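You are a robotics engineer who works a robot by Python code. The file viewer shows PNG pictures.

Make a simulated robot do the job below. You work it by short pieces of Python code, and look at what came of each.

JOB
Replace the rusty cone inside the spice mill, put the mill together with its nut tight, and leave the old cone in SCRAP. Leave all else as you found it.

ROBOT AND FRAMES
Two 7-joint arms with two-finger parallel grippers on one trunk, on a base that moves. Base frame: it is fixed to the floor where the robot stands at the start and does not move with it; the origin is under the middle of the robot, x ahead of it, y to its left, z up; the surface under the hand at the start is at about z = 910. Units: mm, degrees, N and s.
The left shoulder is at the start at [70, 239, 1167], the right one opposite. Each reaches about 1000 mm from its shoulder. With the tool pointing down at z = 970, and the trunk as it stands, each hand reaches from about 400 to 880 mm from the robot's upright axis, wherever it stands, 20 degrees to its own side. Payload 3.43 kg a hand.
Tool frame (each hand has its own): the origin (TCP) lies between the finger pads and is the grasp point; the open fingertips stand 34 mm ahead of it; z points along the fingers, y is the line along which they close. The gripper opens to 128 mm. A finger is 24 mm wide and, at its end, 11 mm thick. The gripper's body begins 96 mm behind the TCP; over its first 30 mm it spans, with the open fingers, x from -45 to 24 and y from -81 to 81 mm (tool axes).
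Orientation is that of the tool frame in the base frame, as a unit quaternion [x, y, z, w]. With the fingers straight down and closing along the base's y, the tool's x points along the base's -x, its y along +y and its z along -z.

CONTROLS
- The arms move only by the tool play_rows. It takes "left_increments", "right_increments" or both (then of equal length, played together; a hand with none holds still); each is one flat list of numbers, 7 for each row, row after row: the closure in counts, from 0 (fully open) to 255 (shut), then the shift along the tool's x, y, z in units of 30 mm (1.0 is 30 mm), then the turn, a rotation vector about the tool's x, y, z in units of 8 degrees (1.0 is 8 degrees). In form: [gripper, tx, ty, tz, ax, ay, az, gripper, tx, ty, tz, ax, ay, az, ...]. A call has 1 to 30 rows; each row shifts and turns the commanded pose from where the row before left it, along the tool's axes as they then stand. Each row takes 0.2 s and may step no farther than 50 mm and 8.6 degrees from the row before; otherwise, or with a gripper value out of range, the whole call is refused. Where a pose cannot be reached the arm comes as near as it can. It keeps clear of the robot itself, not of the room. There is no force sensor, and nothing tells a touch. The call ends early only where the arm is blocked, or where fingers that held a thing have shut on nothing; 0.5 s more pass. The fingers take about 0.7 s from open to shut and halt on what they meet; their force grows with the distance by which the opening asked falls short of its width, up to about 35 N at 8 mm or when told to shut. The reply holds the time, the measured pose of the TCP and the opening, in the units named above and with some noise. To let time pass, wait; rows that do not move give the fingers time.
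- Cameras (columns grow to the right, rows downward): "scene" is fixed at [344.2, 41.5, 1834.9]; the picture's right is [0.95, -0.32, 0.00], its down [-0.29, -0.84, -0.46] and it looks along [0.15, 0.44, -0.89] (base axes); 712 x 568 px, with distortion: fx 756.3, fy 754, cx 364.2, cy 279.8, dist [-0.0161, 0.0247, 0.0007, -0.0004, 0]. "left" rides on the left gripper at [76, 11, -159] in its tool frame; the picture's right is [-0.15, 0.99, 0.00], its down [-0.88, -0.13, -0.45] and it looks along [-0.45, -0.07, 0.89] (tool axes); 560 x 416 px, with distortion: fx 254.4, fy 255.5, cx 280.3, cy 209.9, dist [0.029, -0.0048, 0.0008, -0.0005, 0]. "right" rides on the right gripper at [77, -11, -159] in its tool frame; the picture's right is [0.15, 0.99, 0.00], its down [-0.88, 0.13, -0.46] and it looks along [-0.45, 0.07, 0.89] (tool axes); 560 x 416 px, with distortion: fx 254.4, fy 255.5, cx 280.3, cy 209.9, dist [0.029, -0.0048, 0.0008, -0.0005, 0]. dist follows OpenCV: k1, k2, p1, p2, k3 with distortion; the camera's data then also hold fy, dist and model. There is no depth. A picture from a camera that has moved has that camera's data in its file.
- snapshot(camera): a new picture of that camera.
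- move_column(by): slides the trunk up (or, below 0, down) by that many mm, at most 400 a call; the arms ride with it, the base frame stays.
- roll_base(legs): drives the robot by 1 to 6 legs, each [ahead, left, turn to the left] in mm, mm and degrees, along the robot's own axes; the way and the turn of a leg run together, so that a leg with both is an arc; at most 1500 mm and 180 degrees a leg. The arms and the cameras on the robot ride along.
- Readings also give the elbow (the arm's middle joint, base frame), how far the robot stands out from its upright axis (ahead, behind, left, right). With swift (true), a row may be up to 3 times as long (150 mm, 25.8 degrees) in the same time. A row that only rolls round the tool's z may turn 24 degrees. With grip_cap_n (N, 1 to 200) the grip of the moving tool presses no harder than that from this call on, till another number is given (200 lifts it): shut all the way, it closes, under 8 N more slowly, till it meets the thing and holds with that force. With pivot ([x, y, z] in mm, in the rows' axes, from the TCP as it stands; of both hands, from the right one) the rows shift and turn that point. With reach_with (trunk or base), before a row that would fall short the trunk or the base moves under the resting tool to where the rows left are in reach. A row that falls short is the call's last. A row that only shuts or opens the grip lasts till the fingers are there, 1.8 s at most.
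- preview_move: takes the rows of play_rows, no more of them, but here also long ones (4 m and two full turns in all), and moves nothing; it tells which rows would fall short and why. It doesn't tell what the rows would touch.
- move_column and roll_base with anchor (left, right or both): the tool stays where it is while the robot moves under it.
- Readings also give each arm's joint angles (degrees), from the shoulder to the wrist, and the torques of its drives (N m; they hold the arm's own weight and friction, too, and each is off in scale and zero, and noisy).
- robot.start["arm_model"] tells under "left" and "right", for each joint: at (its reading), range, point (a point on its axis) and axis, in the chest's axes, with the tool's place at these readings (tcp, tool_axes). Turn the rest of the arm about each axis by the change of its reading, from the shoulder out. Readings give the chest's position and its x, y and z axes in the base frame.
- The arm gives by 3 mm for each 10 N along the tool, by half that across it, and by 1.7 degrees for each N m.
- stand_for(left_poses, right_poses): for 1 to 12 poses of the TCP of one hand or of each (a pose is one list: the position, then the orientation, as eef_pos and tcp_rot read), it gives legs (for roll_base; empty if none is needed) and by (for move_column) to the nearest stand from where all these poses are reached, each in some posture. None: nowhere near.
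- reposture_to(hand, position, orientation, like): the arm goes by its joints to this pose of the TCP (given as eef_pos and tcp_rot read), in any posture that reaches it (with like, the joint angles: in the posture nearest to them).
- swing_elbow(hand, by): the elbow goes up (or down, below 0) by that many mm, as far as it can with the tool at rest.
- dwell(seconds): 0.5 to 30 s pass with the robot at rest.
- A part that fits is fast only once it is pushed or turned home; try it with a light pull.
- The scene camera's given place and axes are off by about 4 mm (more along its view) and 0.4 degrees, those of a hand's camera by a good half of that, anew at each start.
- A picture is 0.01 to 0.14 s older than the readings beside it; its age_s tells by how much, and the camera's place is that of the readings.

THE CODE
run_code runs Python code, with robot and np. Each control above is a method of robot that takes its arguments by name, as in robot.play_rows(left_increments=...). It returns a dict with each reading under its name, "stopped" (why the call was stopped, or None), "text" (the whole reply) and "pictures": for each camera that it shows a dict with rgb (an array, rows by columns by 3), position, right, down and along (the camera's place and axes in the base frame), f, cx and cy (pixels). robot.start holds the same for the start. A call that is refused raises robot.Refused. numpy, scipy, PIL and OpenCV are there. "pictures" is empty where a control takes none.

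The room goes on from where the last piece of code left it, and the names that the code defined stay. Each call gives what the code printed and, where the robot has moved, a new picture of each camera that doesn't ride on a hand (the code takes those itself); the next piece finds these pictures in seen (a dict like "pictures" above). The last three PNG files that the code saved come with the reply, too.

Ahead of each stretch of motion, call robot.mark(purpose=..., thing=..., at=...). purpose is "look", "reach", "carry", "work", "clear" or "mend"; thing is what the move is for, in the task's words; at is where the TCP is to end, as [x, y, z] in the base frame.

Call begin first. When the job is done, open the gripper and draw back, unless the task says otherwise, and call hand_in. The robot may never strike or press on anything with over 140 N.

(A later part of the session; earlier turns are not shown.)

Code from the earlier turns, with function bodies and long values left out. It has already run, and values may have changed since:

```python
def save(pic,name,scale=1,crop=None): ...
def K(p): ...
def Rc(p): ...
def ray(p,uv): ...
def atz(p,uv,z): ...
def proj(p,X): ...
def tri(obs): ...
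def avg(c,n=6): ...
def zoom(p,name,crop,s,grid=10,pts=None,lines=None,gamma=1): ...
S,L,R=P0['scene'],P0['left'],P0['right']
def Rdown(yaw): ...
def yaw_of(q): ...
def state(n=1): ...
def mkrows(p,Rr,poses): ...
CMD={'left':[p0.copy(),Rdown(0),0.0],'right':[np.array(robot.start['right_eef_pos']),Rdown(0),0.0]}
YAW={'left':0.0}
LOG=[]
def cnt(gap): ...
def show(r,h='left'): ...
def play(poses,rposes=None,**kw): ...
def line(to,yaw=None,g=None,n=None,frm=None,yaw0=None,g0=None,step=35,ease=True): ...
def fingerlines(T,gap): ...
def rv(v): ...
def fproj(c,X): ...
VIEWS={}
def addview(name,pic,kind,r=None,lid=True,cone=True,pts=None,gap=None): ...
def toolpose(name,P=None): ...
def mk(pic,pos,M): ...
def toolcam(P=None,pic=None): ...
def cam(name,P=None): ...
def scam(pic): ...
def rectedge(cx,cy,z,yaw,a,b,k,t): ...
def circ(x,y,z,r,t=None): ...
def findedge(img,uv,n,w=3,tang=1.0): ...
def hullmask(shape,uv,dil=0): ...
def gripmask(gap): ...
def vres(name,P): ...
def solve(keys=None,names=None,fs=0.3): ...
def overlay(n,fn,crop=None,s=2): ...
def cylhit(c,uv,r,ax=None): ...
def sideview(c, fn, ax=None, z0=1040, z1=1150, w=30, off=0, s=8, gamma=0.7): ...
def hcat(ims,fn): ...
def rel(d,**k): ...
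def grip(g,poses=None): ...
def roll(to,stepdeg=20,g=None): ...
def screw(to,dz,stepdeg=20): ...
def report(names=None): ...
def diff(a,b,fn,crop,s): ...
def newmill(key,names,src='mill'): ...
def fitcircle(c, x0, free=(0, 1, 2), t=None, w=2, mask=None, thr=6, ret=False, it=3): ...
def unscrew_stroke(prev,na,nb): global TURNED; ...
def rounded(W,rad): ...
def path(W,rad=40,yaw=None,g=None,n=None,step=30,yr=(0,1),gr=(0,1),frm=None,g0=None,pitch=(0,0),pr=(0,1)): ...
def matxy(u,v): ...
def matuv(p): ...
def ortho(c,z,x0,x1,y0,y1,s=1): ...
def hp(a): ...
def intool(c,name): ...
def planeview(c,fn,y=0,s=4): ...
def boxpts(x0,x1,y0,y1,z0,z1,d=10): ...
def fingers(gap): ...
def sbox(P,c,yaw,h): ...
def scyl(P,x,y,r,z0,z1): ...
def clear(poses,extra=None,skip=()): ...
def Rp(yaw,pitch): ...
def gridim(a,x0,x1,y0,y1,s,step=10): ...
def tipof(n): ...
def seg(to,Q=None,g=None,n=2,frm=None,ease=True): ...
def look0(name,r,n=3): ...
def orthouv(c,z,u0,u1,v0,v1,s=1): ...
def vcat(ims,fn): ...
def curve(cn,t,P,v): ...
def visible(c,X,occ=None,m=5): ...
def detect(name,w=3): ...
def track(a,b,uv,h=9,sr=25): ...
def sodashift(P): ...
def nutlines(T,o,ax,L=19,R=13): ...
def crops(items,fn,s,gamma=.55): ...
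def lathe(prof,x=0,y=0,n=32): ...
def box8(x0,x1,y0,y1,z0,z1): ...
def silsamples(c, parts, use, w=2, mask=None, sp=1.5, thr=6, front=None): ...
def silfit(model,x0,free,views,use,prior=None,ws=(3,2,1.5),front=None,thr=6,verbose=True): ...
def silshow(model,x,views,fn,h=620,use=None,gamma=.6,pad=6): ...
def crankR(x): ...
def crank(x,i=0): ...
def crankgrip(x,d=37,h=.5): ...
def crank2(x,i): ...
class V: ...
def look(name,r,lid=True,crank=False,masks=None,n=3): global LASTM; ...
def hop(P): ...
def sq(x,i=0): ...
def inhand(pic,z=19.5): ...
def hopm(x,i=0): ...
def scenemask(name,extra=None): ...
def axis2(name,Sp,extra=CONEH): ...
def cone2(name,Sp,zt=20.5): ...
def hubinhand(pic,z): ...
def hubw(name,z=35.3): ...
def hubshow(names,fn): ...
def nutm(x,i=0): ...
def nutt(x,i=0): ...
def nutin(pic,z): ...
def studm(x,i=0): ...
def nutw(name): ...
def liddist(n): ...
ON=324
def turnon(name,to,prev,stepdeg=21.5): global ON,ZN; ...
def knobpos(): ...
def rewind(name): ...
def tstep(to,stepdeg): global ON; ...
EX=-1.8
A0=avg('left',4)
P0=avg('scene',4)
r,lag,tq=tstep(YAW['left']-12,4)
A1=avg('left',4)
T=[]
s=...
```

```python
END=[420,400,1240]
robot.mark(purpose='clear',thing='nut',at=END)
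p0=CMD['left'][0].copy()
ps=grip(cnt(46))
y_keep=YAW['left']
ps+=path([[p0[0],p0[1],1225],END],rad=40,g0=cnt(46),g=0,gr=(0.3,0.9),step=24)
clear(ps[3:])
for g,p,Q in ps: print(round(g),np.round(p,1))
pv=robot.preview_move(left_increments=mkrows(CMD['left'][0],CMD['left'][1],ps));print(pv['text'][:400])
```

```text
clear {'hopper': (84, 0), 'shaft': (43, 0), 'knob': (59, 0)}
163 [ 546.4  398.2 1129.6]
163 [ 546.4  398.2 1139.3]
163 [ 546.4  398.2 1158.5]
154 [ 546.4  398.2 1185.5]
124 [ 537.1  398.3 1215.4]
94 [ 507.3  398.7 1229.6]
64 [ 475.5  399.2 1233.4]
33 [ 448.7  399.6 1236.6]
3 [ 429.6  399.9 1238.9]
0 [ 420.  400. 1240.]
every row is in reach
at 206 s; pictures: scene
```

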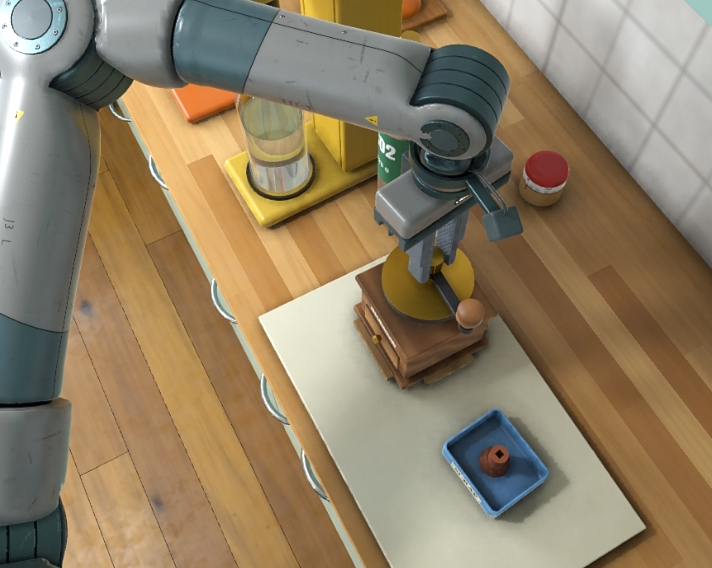

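```python
r=play(ps)
P=avg('scene',6)
knobpos(); sodashift(P)
crops([(S,(340,220,510,400)),(P,(340,220,510,400))],'cmp.png',4.5,0.8)
crops([(S,(0,0,712,568)),(P,(0,0,712,568))],'all.png',1.3,1.0)
L=avg('left',4);zoom(L,'l1.png',(0,0,560,416),2)
```

```text
t 209.0 stop None pos [416.1, 401.2, 1240.8] cmd [ 420.  400. 1240.] yaw 107.41 tilt [ 0.18 -0.14] gap 127.1
   j [-19.1, 118.3, 52.0, 111.9, -53.0, 104.5, -28.4] tq [11.91, 14.04, 7.23, -6.07, 0.11, 0.07, 0.11] elbow [161.9, 604.9, 1371.0] chest [3.3, 2.3, 1165.4]
knob shift [-2.    1.75] 0.94
column foot [-3.  19.5] 0.65 [523.4  670.53 928.  ] [-14.68 -31.01   0.  ]
water [25. 22.] 0.53 [ 425.36  664.91 1052.  ] [ 20.48 -43.87   0.  ]
neck [-1.75 19.25] 0.57 [ 432.39  687.65 1178.  ] [ -9.53 -27.66   0.  ]
lever [5.75 2.5 ] 0.68 [ 386.26  680.62 1230.  ] [ 4.98 -5.59  0.  ]
co2 [0. 0.] 0.99 [ 581.69  584.47 1240.  ] [0. 0. 0.]
Traceback (most recent call last):
  File "code99", line 4, in <module>
    crops([(S,(340,220,510,400)),(P,(340,220,510,400))],'cmp.png',4.5,0.8)
    ~~~~~^^^^^^^^^^^^^^^^^^^^^^^^^^^^^^^^^^^^^^^^^^^^^^^^^^^^^^^^^^^^^^^^^
  File "code46", line 6, in crops
    zoom(p,'tmp.png',c,s,5,gamma=gamma);ims.append(Image.open('tmp.png').copy())
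    ~~~~^^^^^^^^^^^^^^^^^^^^^^^^^^^^^^^
  File "code2", line 30, in zoom
    im=Image.fromarray(a).crop(crop); im=im.resize((im.width*s,im.height*s),Image.BICUBIC)
                                         ~~~~~~~~~^^^^^^^^^^^^^^^^^^^^^^^^^^^^^^^^^^^^^^^^
TypeError: 'float' object cannot be interpreted as an integer
at 209 s; pictures: scene
```

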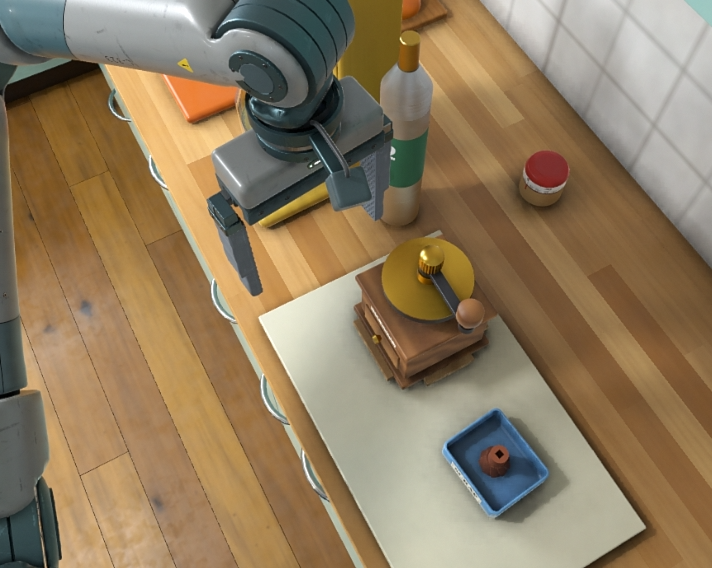

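```python
crops([(S,(340,220,510,400)),(P,(340,220,510,400))],'cmp.png',5,0.8)
crops([(S,(150,0,600,260)),(P0,(150,0,600,260))],'all.png',2,1.0)
for nm,pt,h in [('nut',(431,257),12),('lid',(400,290),16),('drawer',(377,339),12),('tray',(452,452),14),('jar',(545,175),22)]:
    q,s=track(S,P,pt,h=h,sr=8);print(nm,q-np.array(pt),s)
for nm,pt,h in [('soda corner',(266,220),12),('soda corner2',(231,163),10)]:
    q,s=track(S,P0,pt,h=h,sr=14);print(nm,q-np.array(pt),s)
L=avg('left',4);zoom(L,'l1.png',(0,0,560,416),2)
```

```text
nut [-0.25  0.75] 0.95
lid [-1.    0.75] 0.97
drawer [-0.25  0.5 ] 0.98
tray [0. 0.] 1.0
jar [0. 0.] 0.99
soda corner [7.5  0.75] 0.99
soda corner2 [-3.25 14.  ] 0.64
at 209 s; pictures: cmp.png, all.png, l1.png
```

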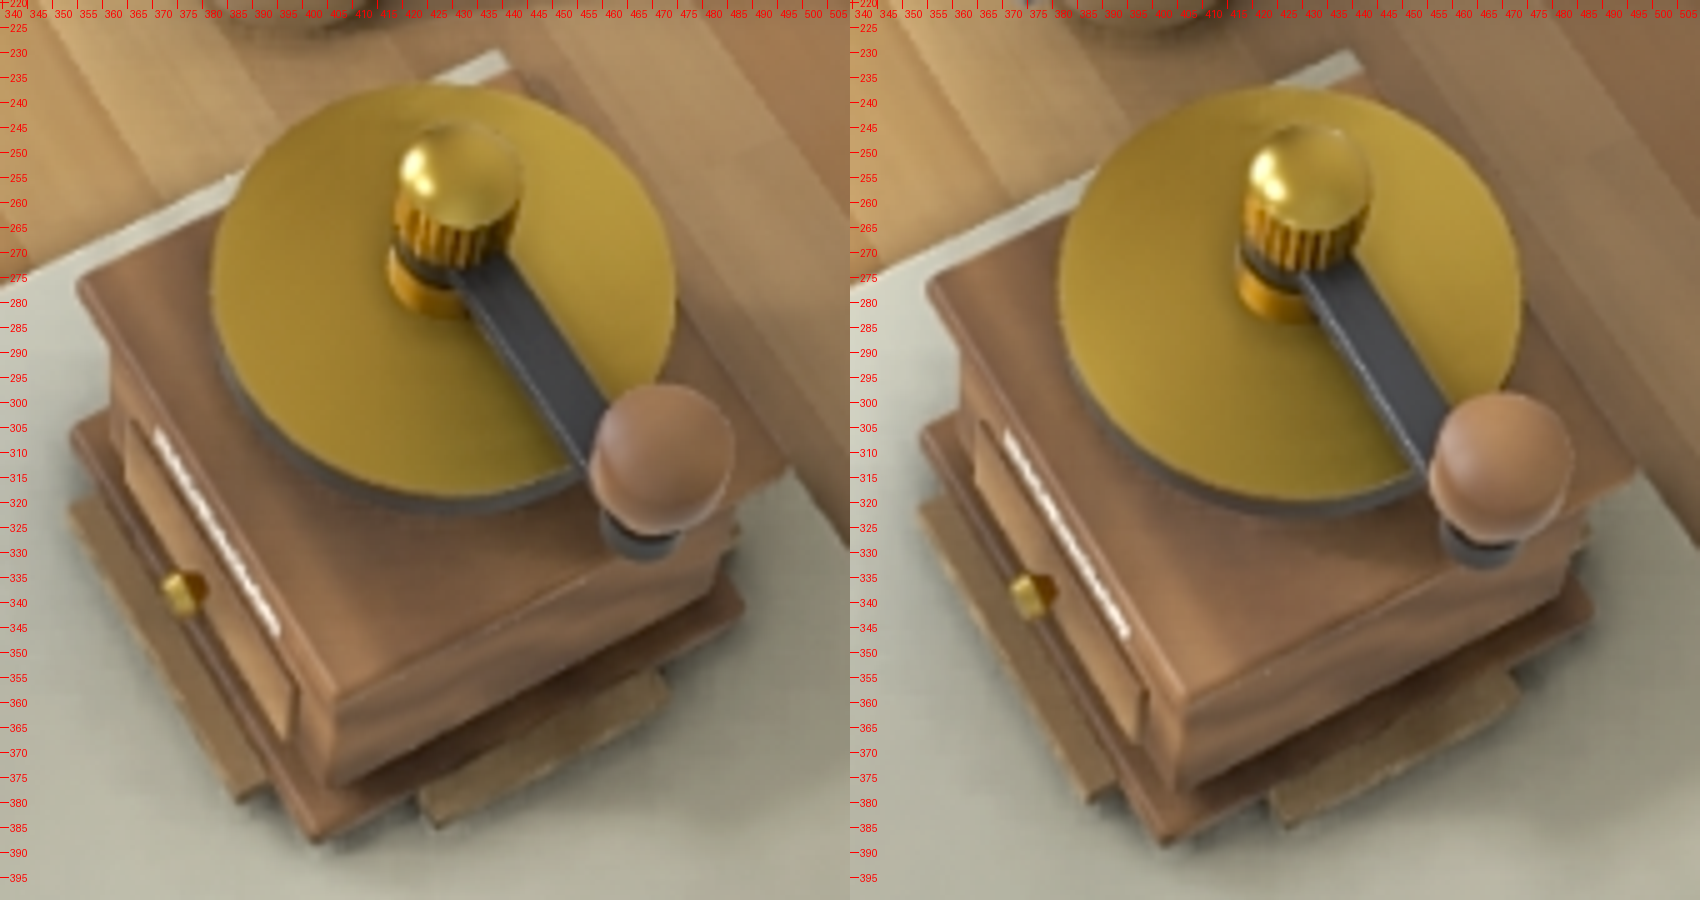

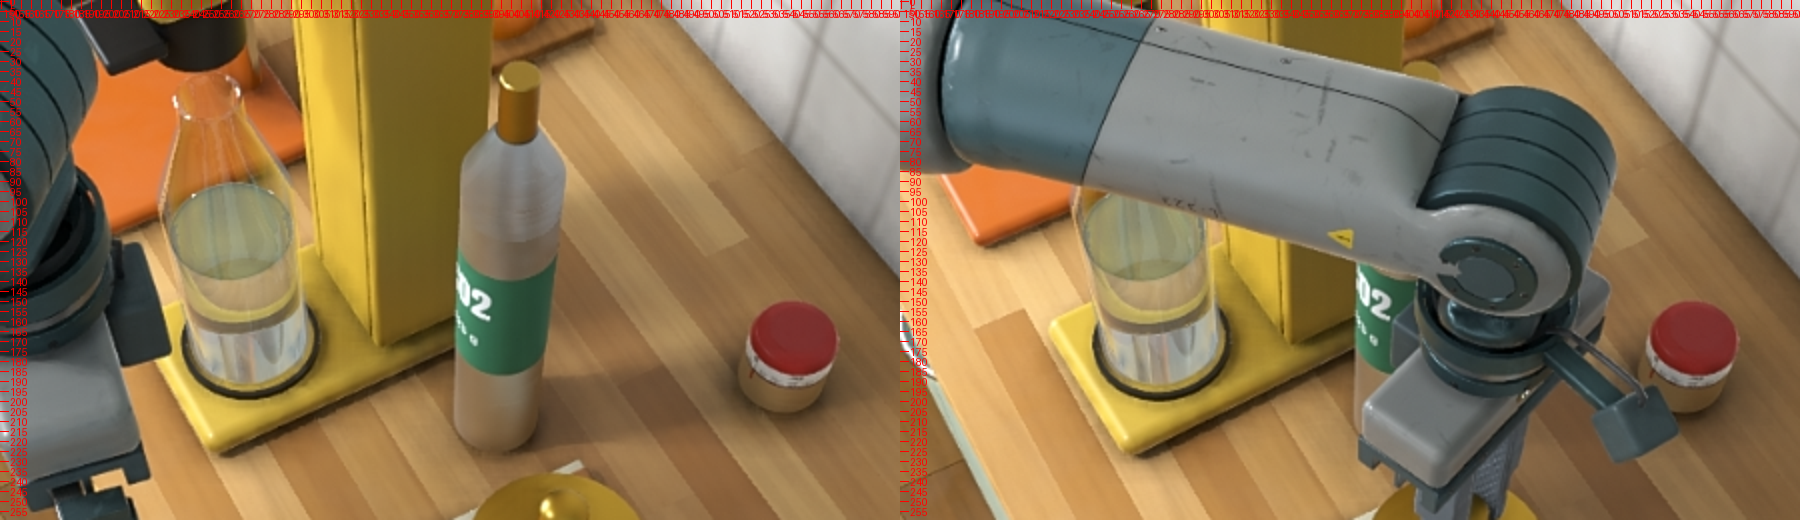

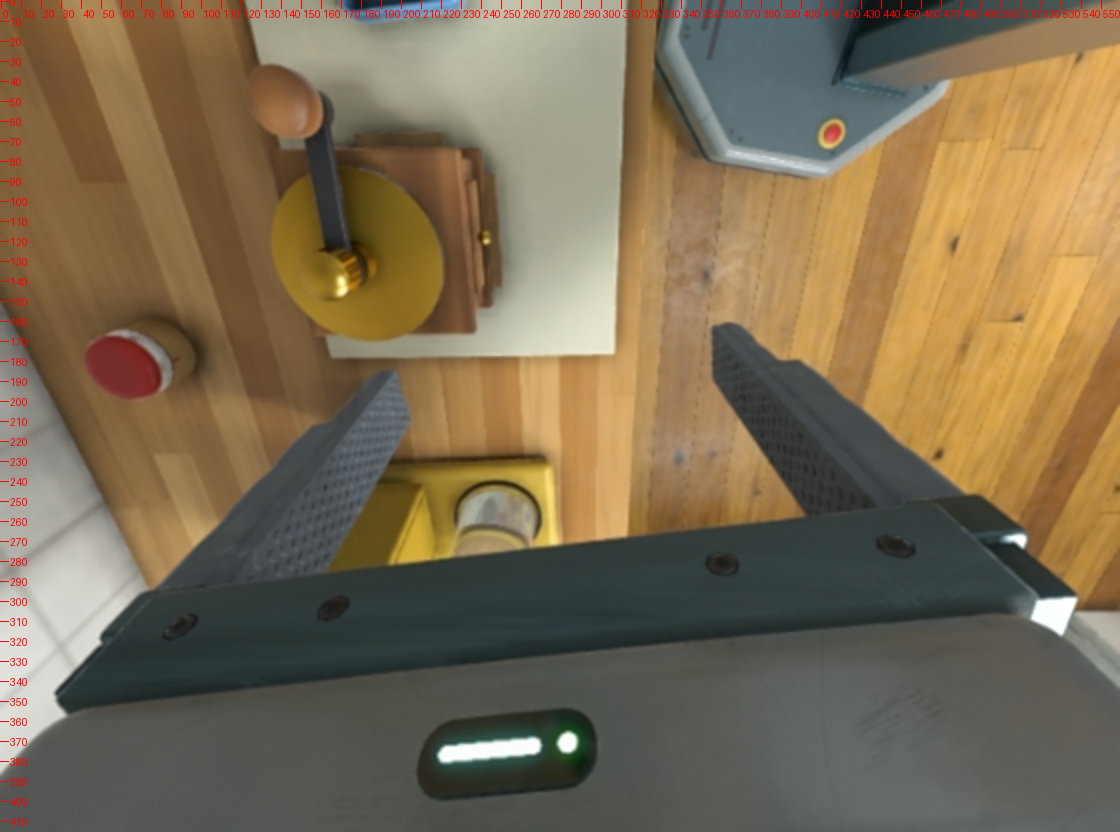

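Request:
hand_in()

```text
Handed in.
```

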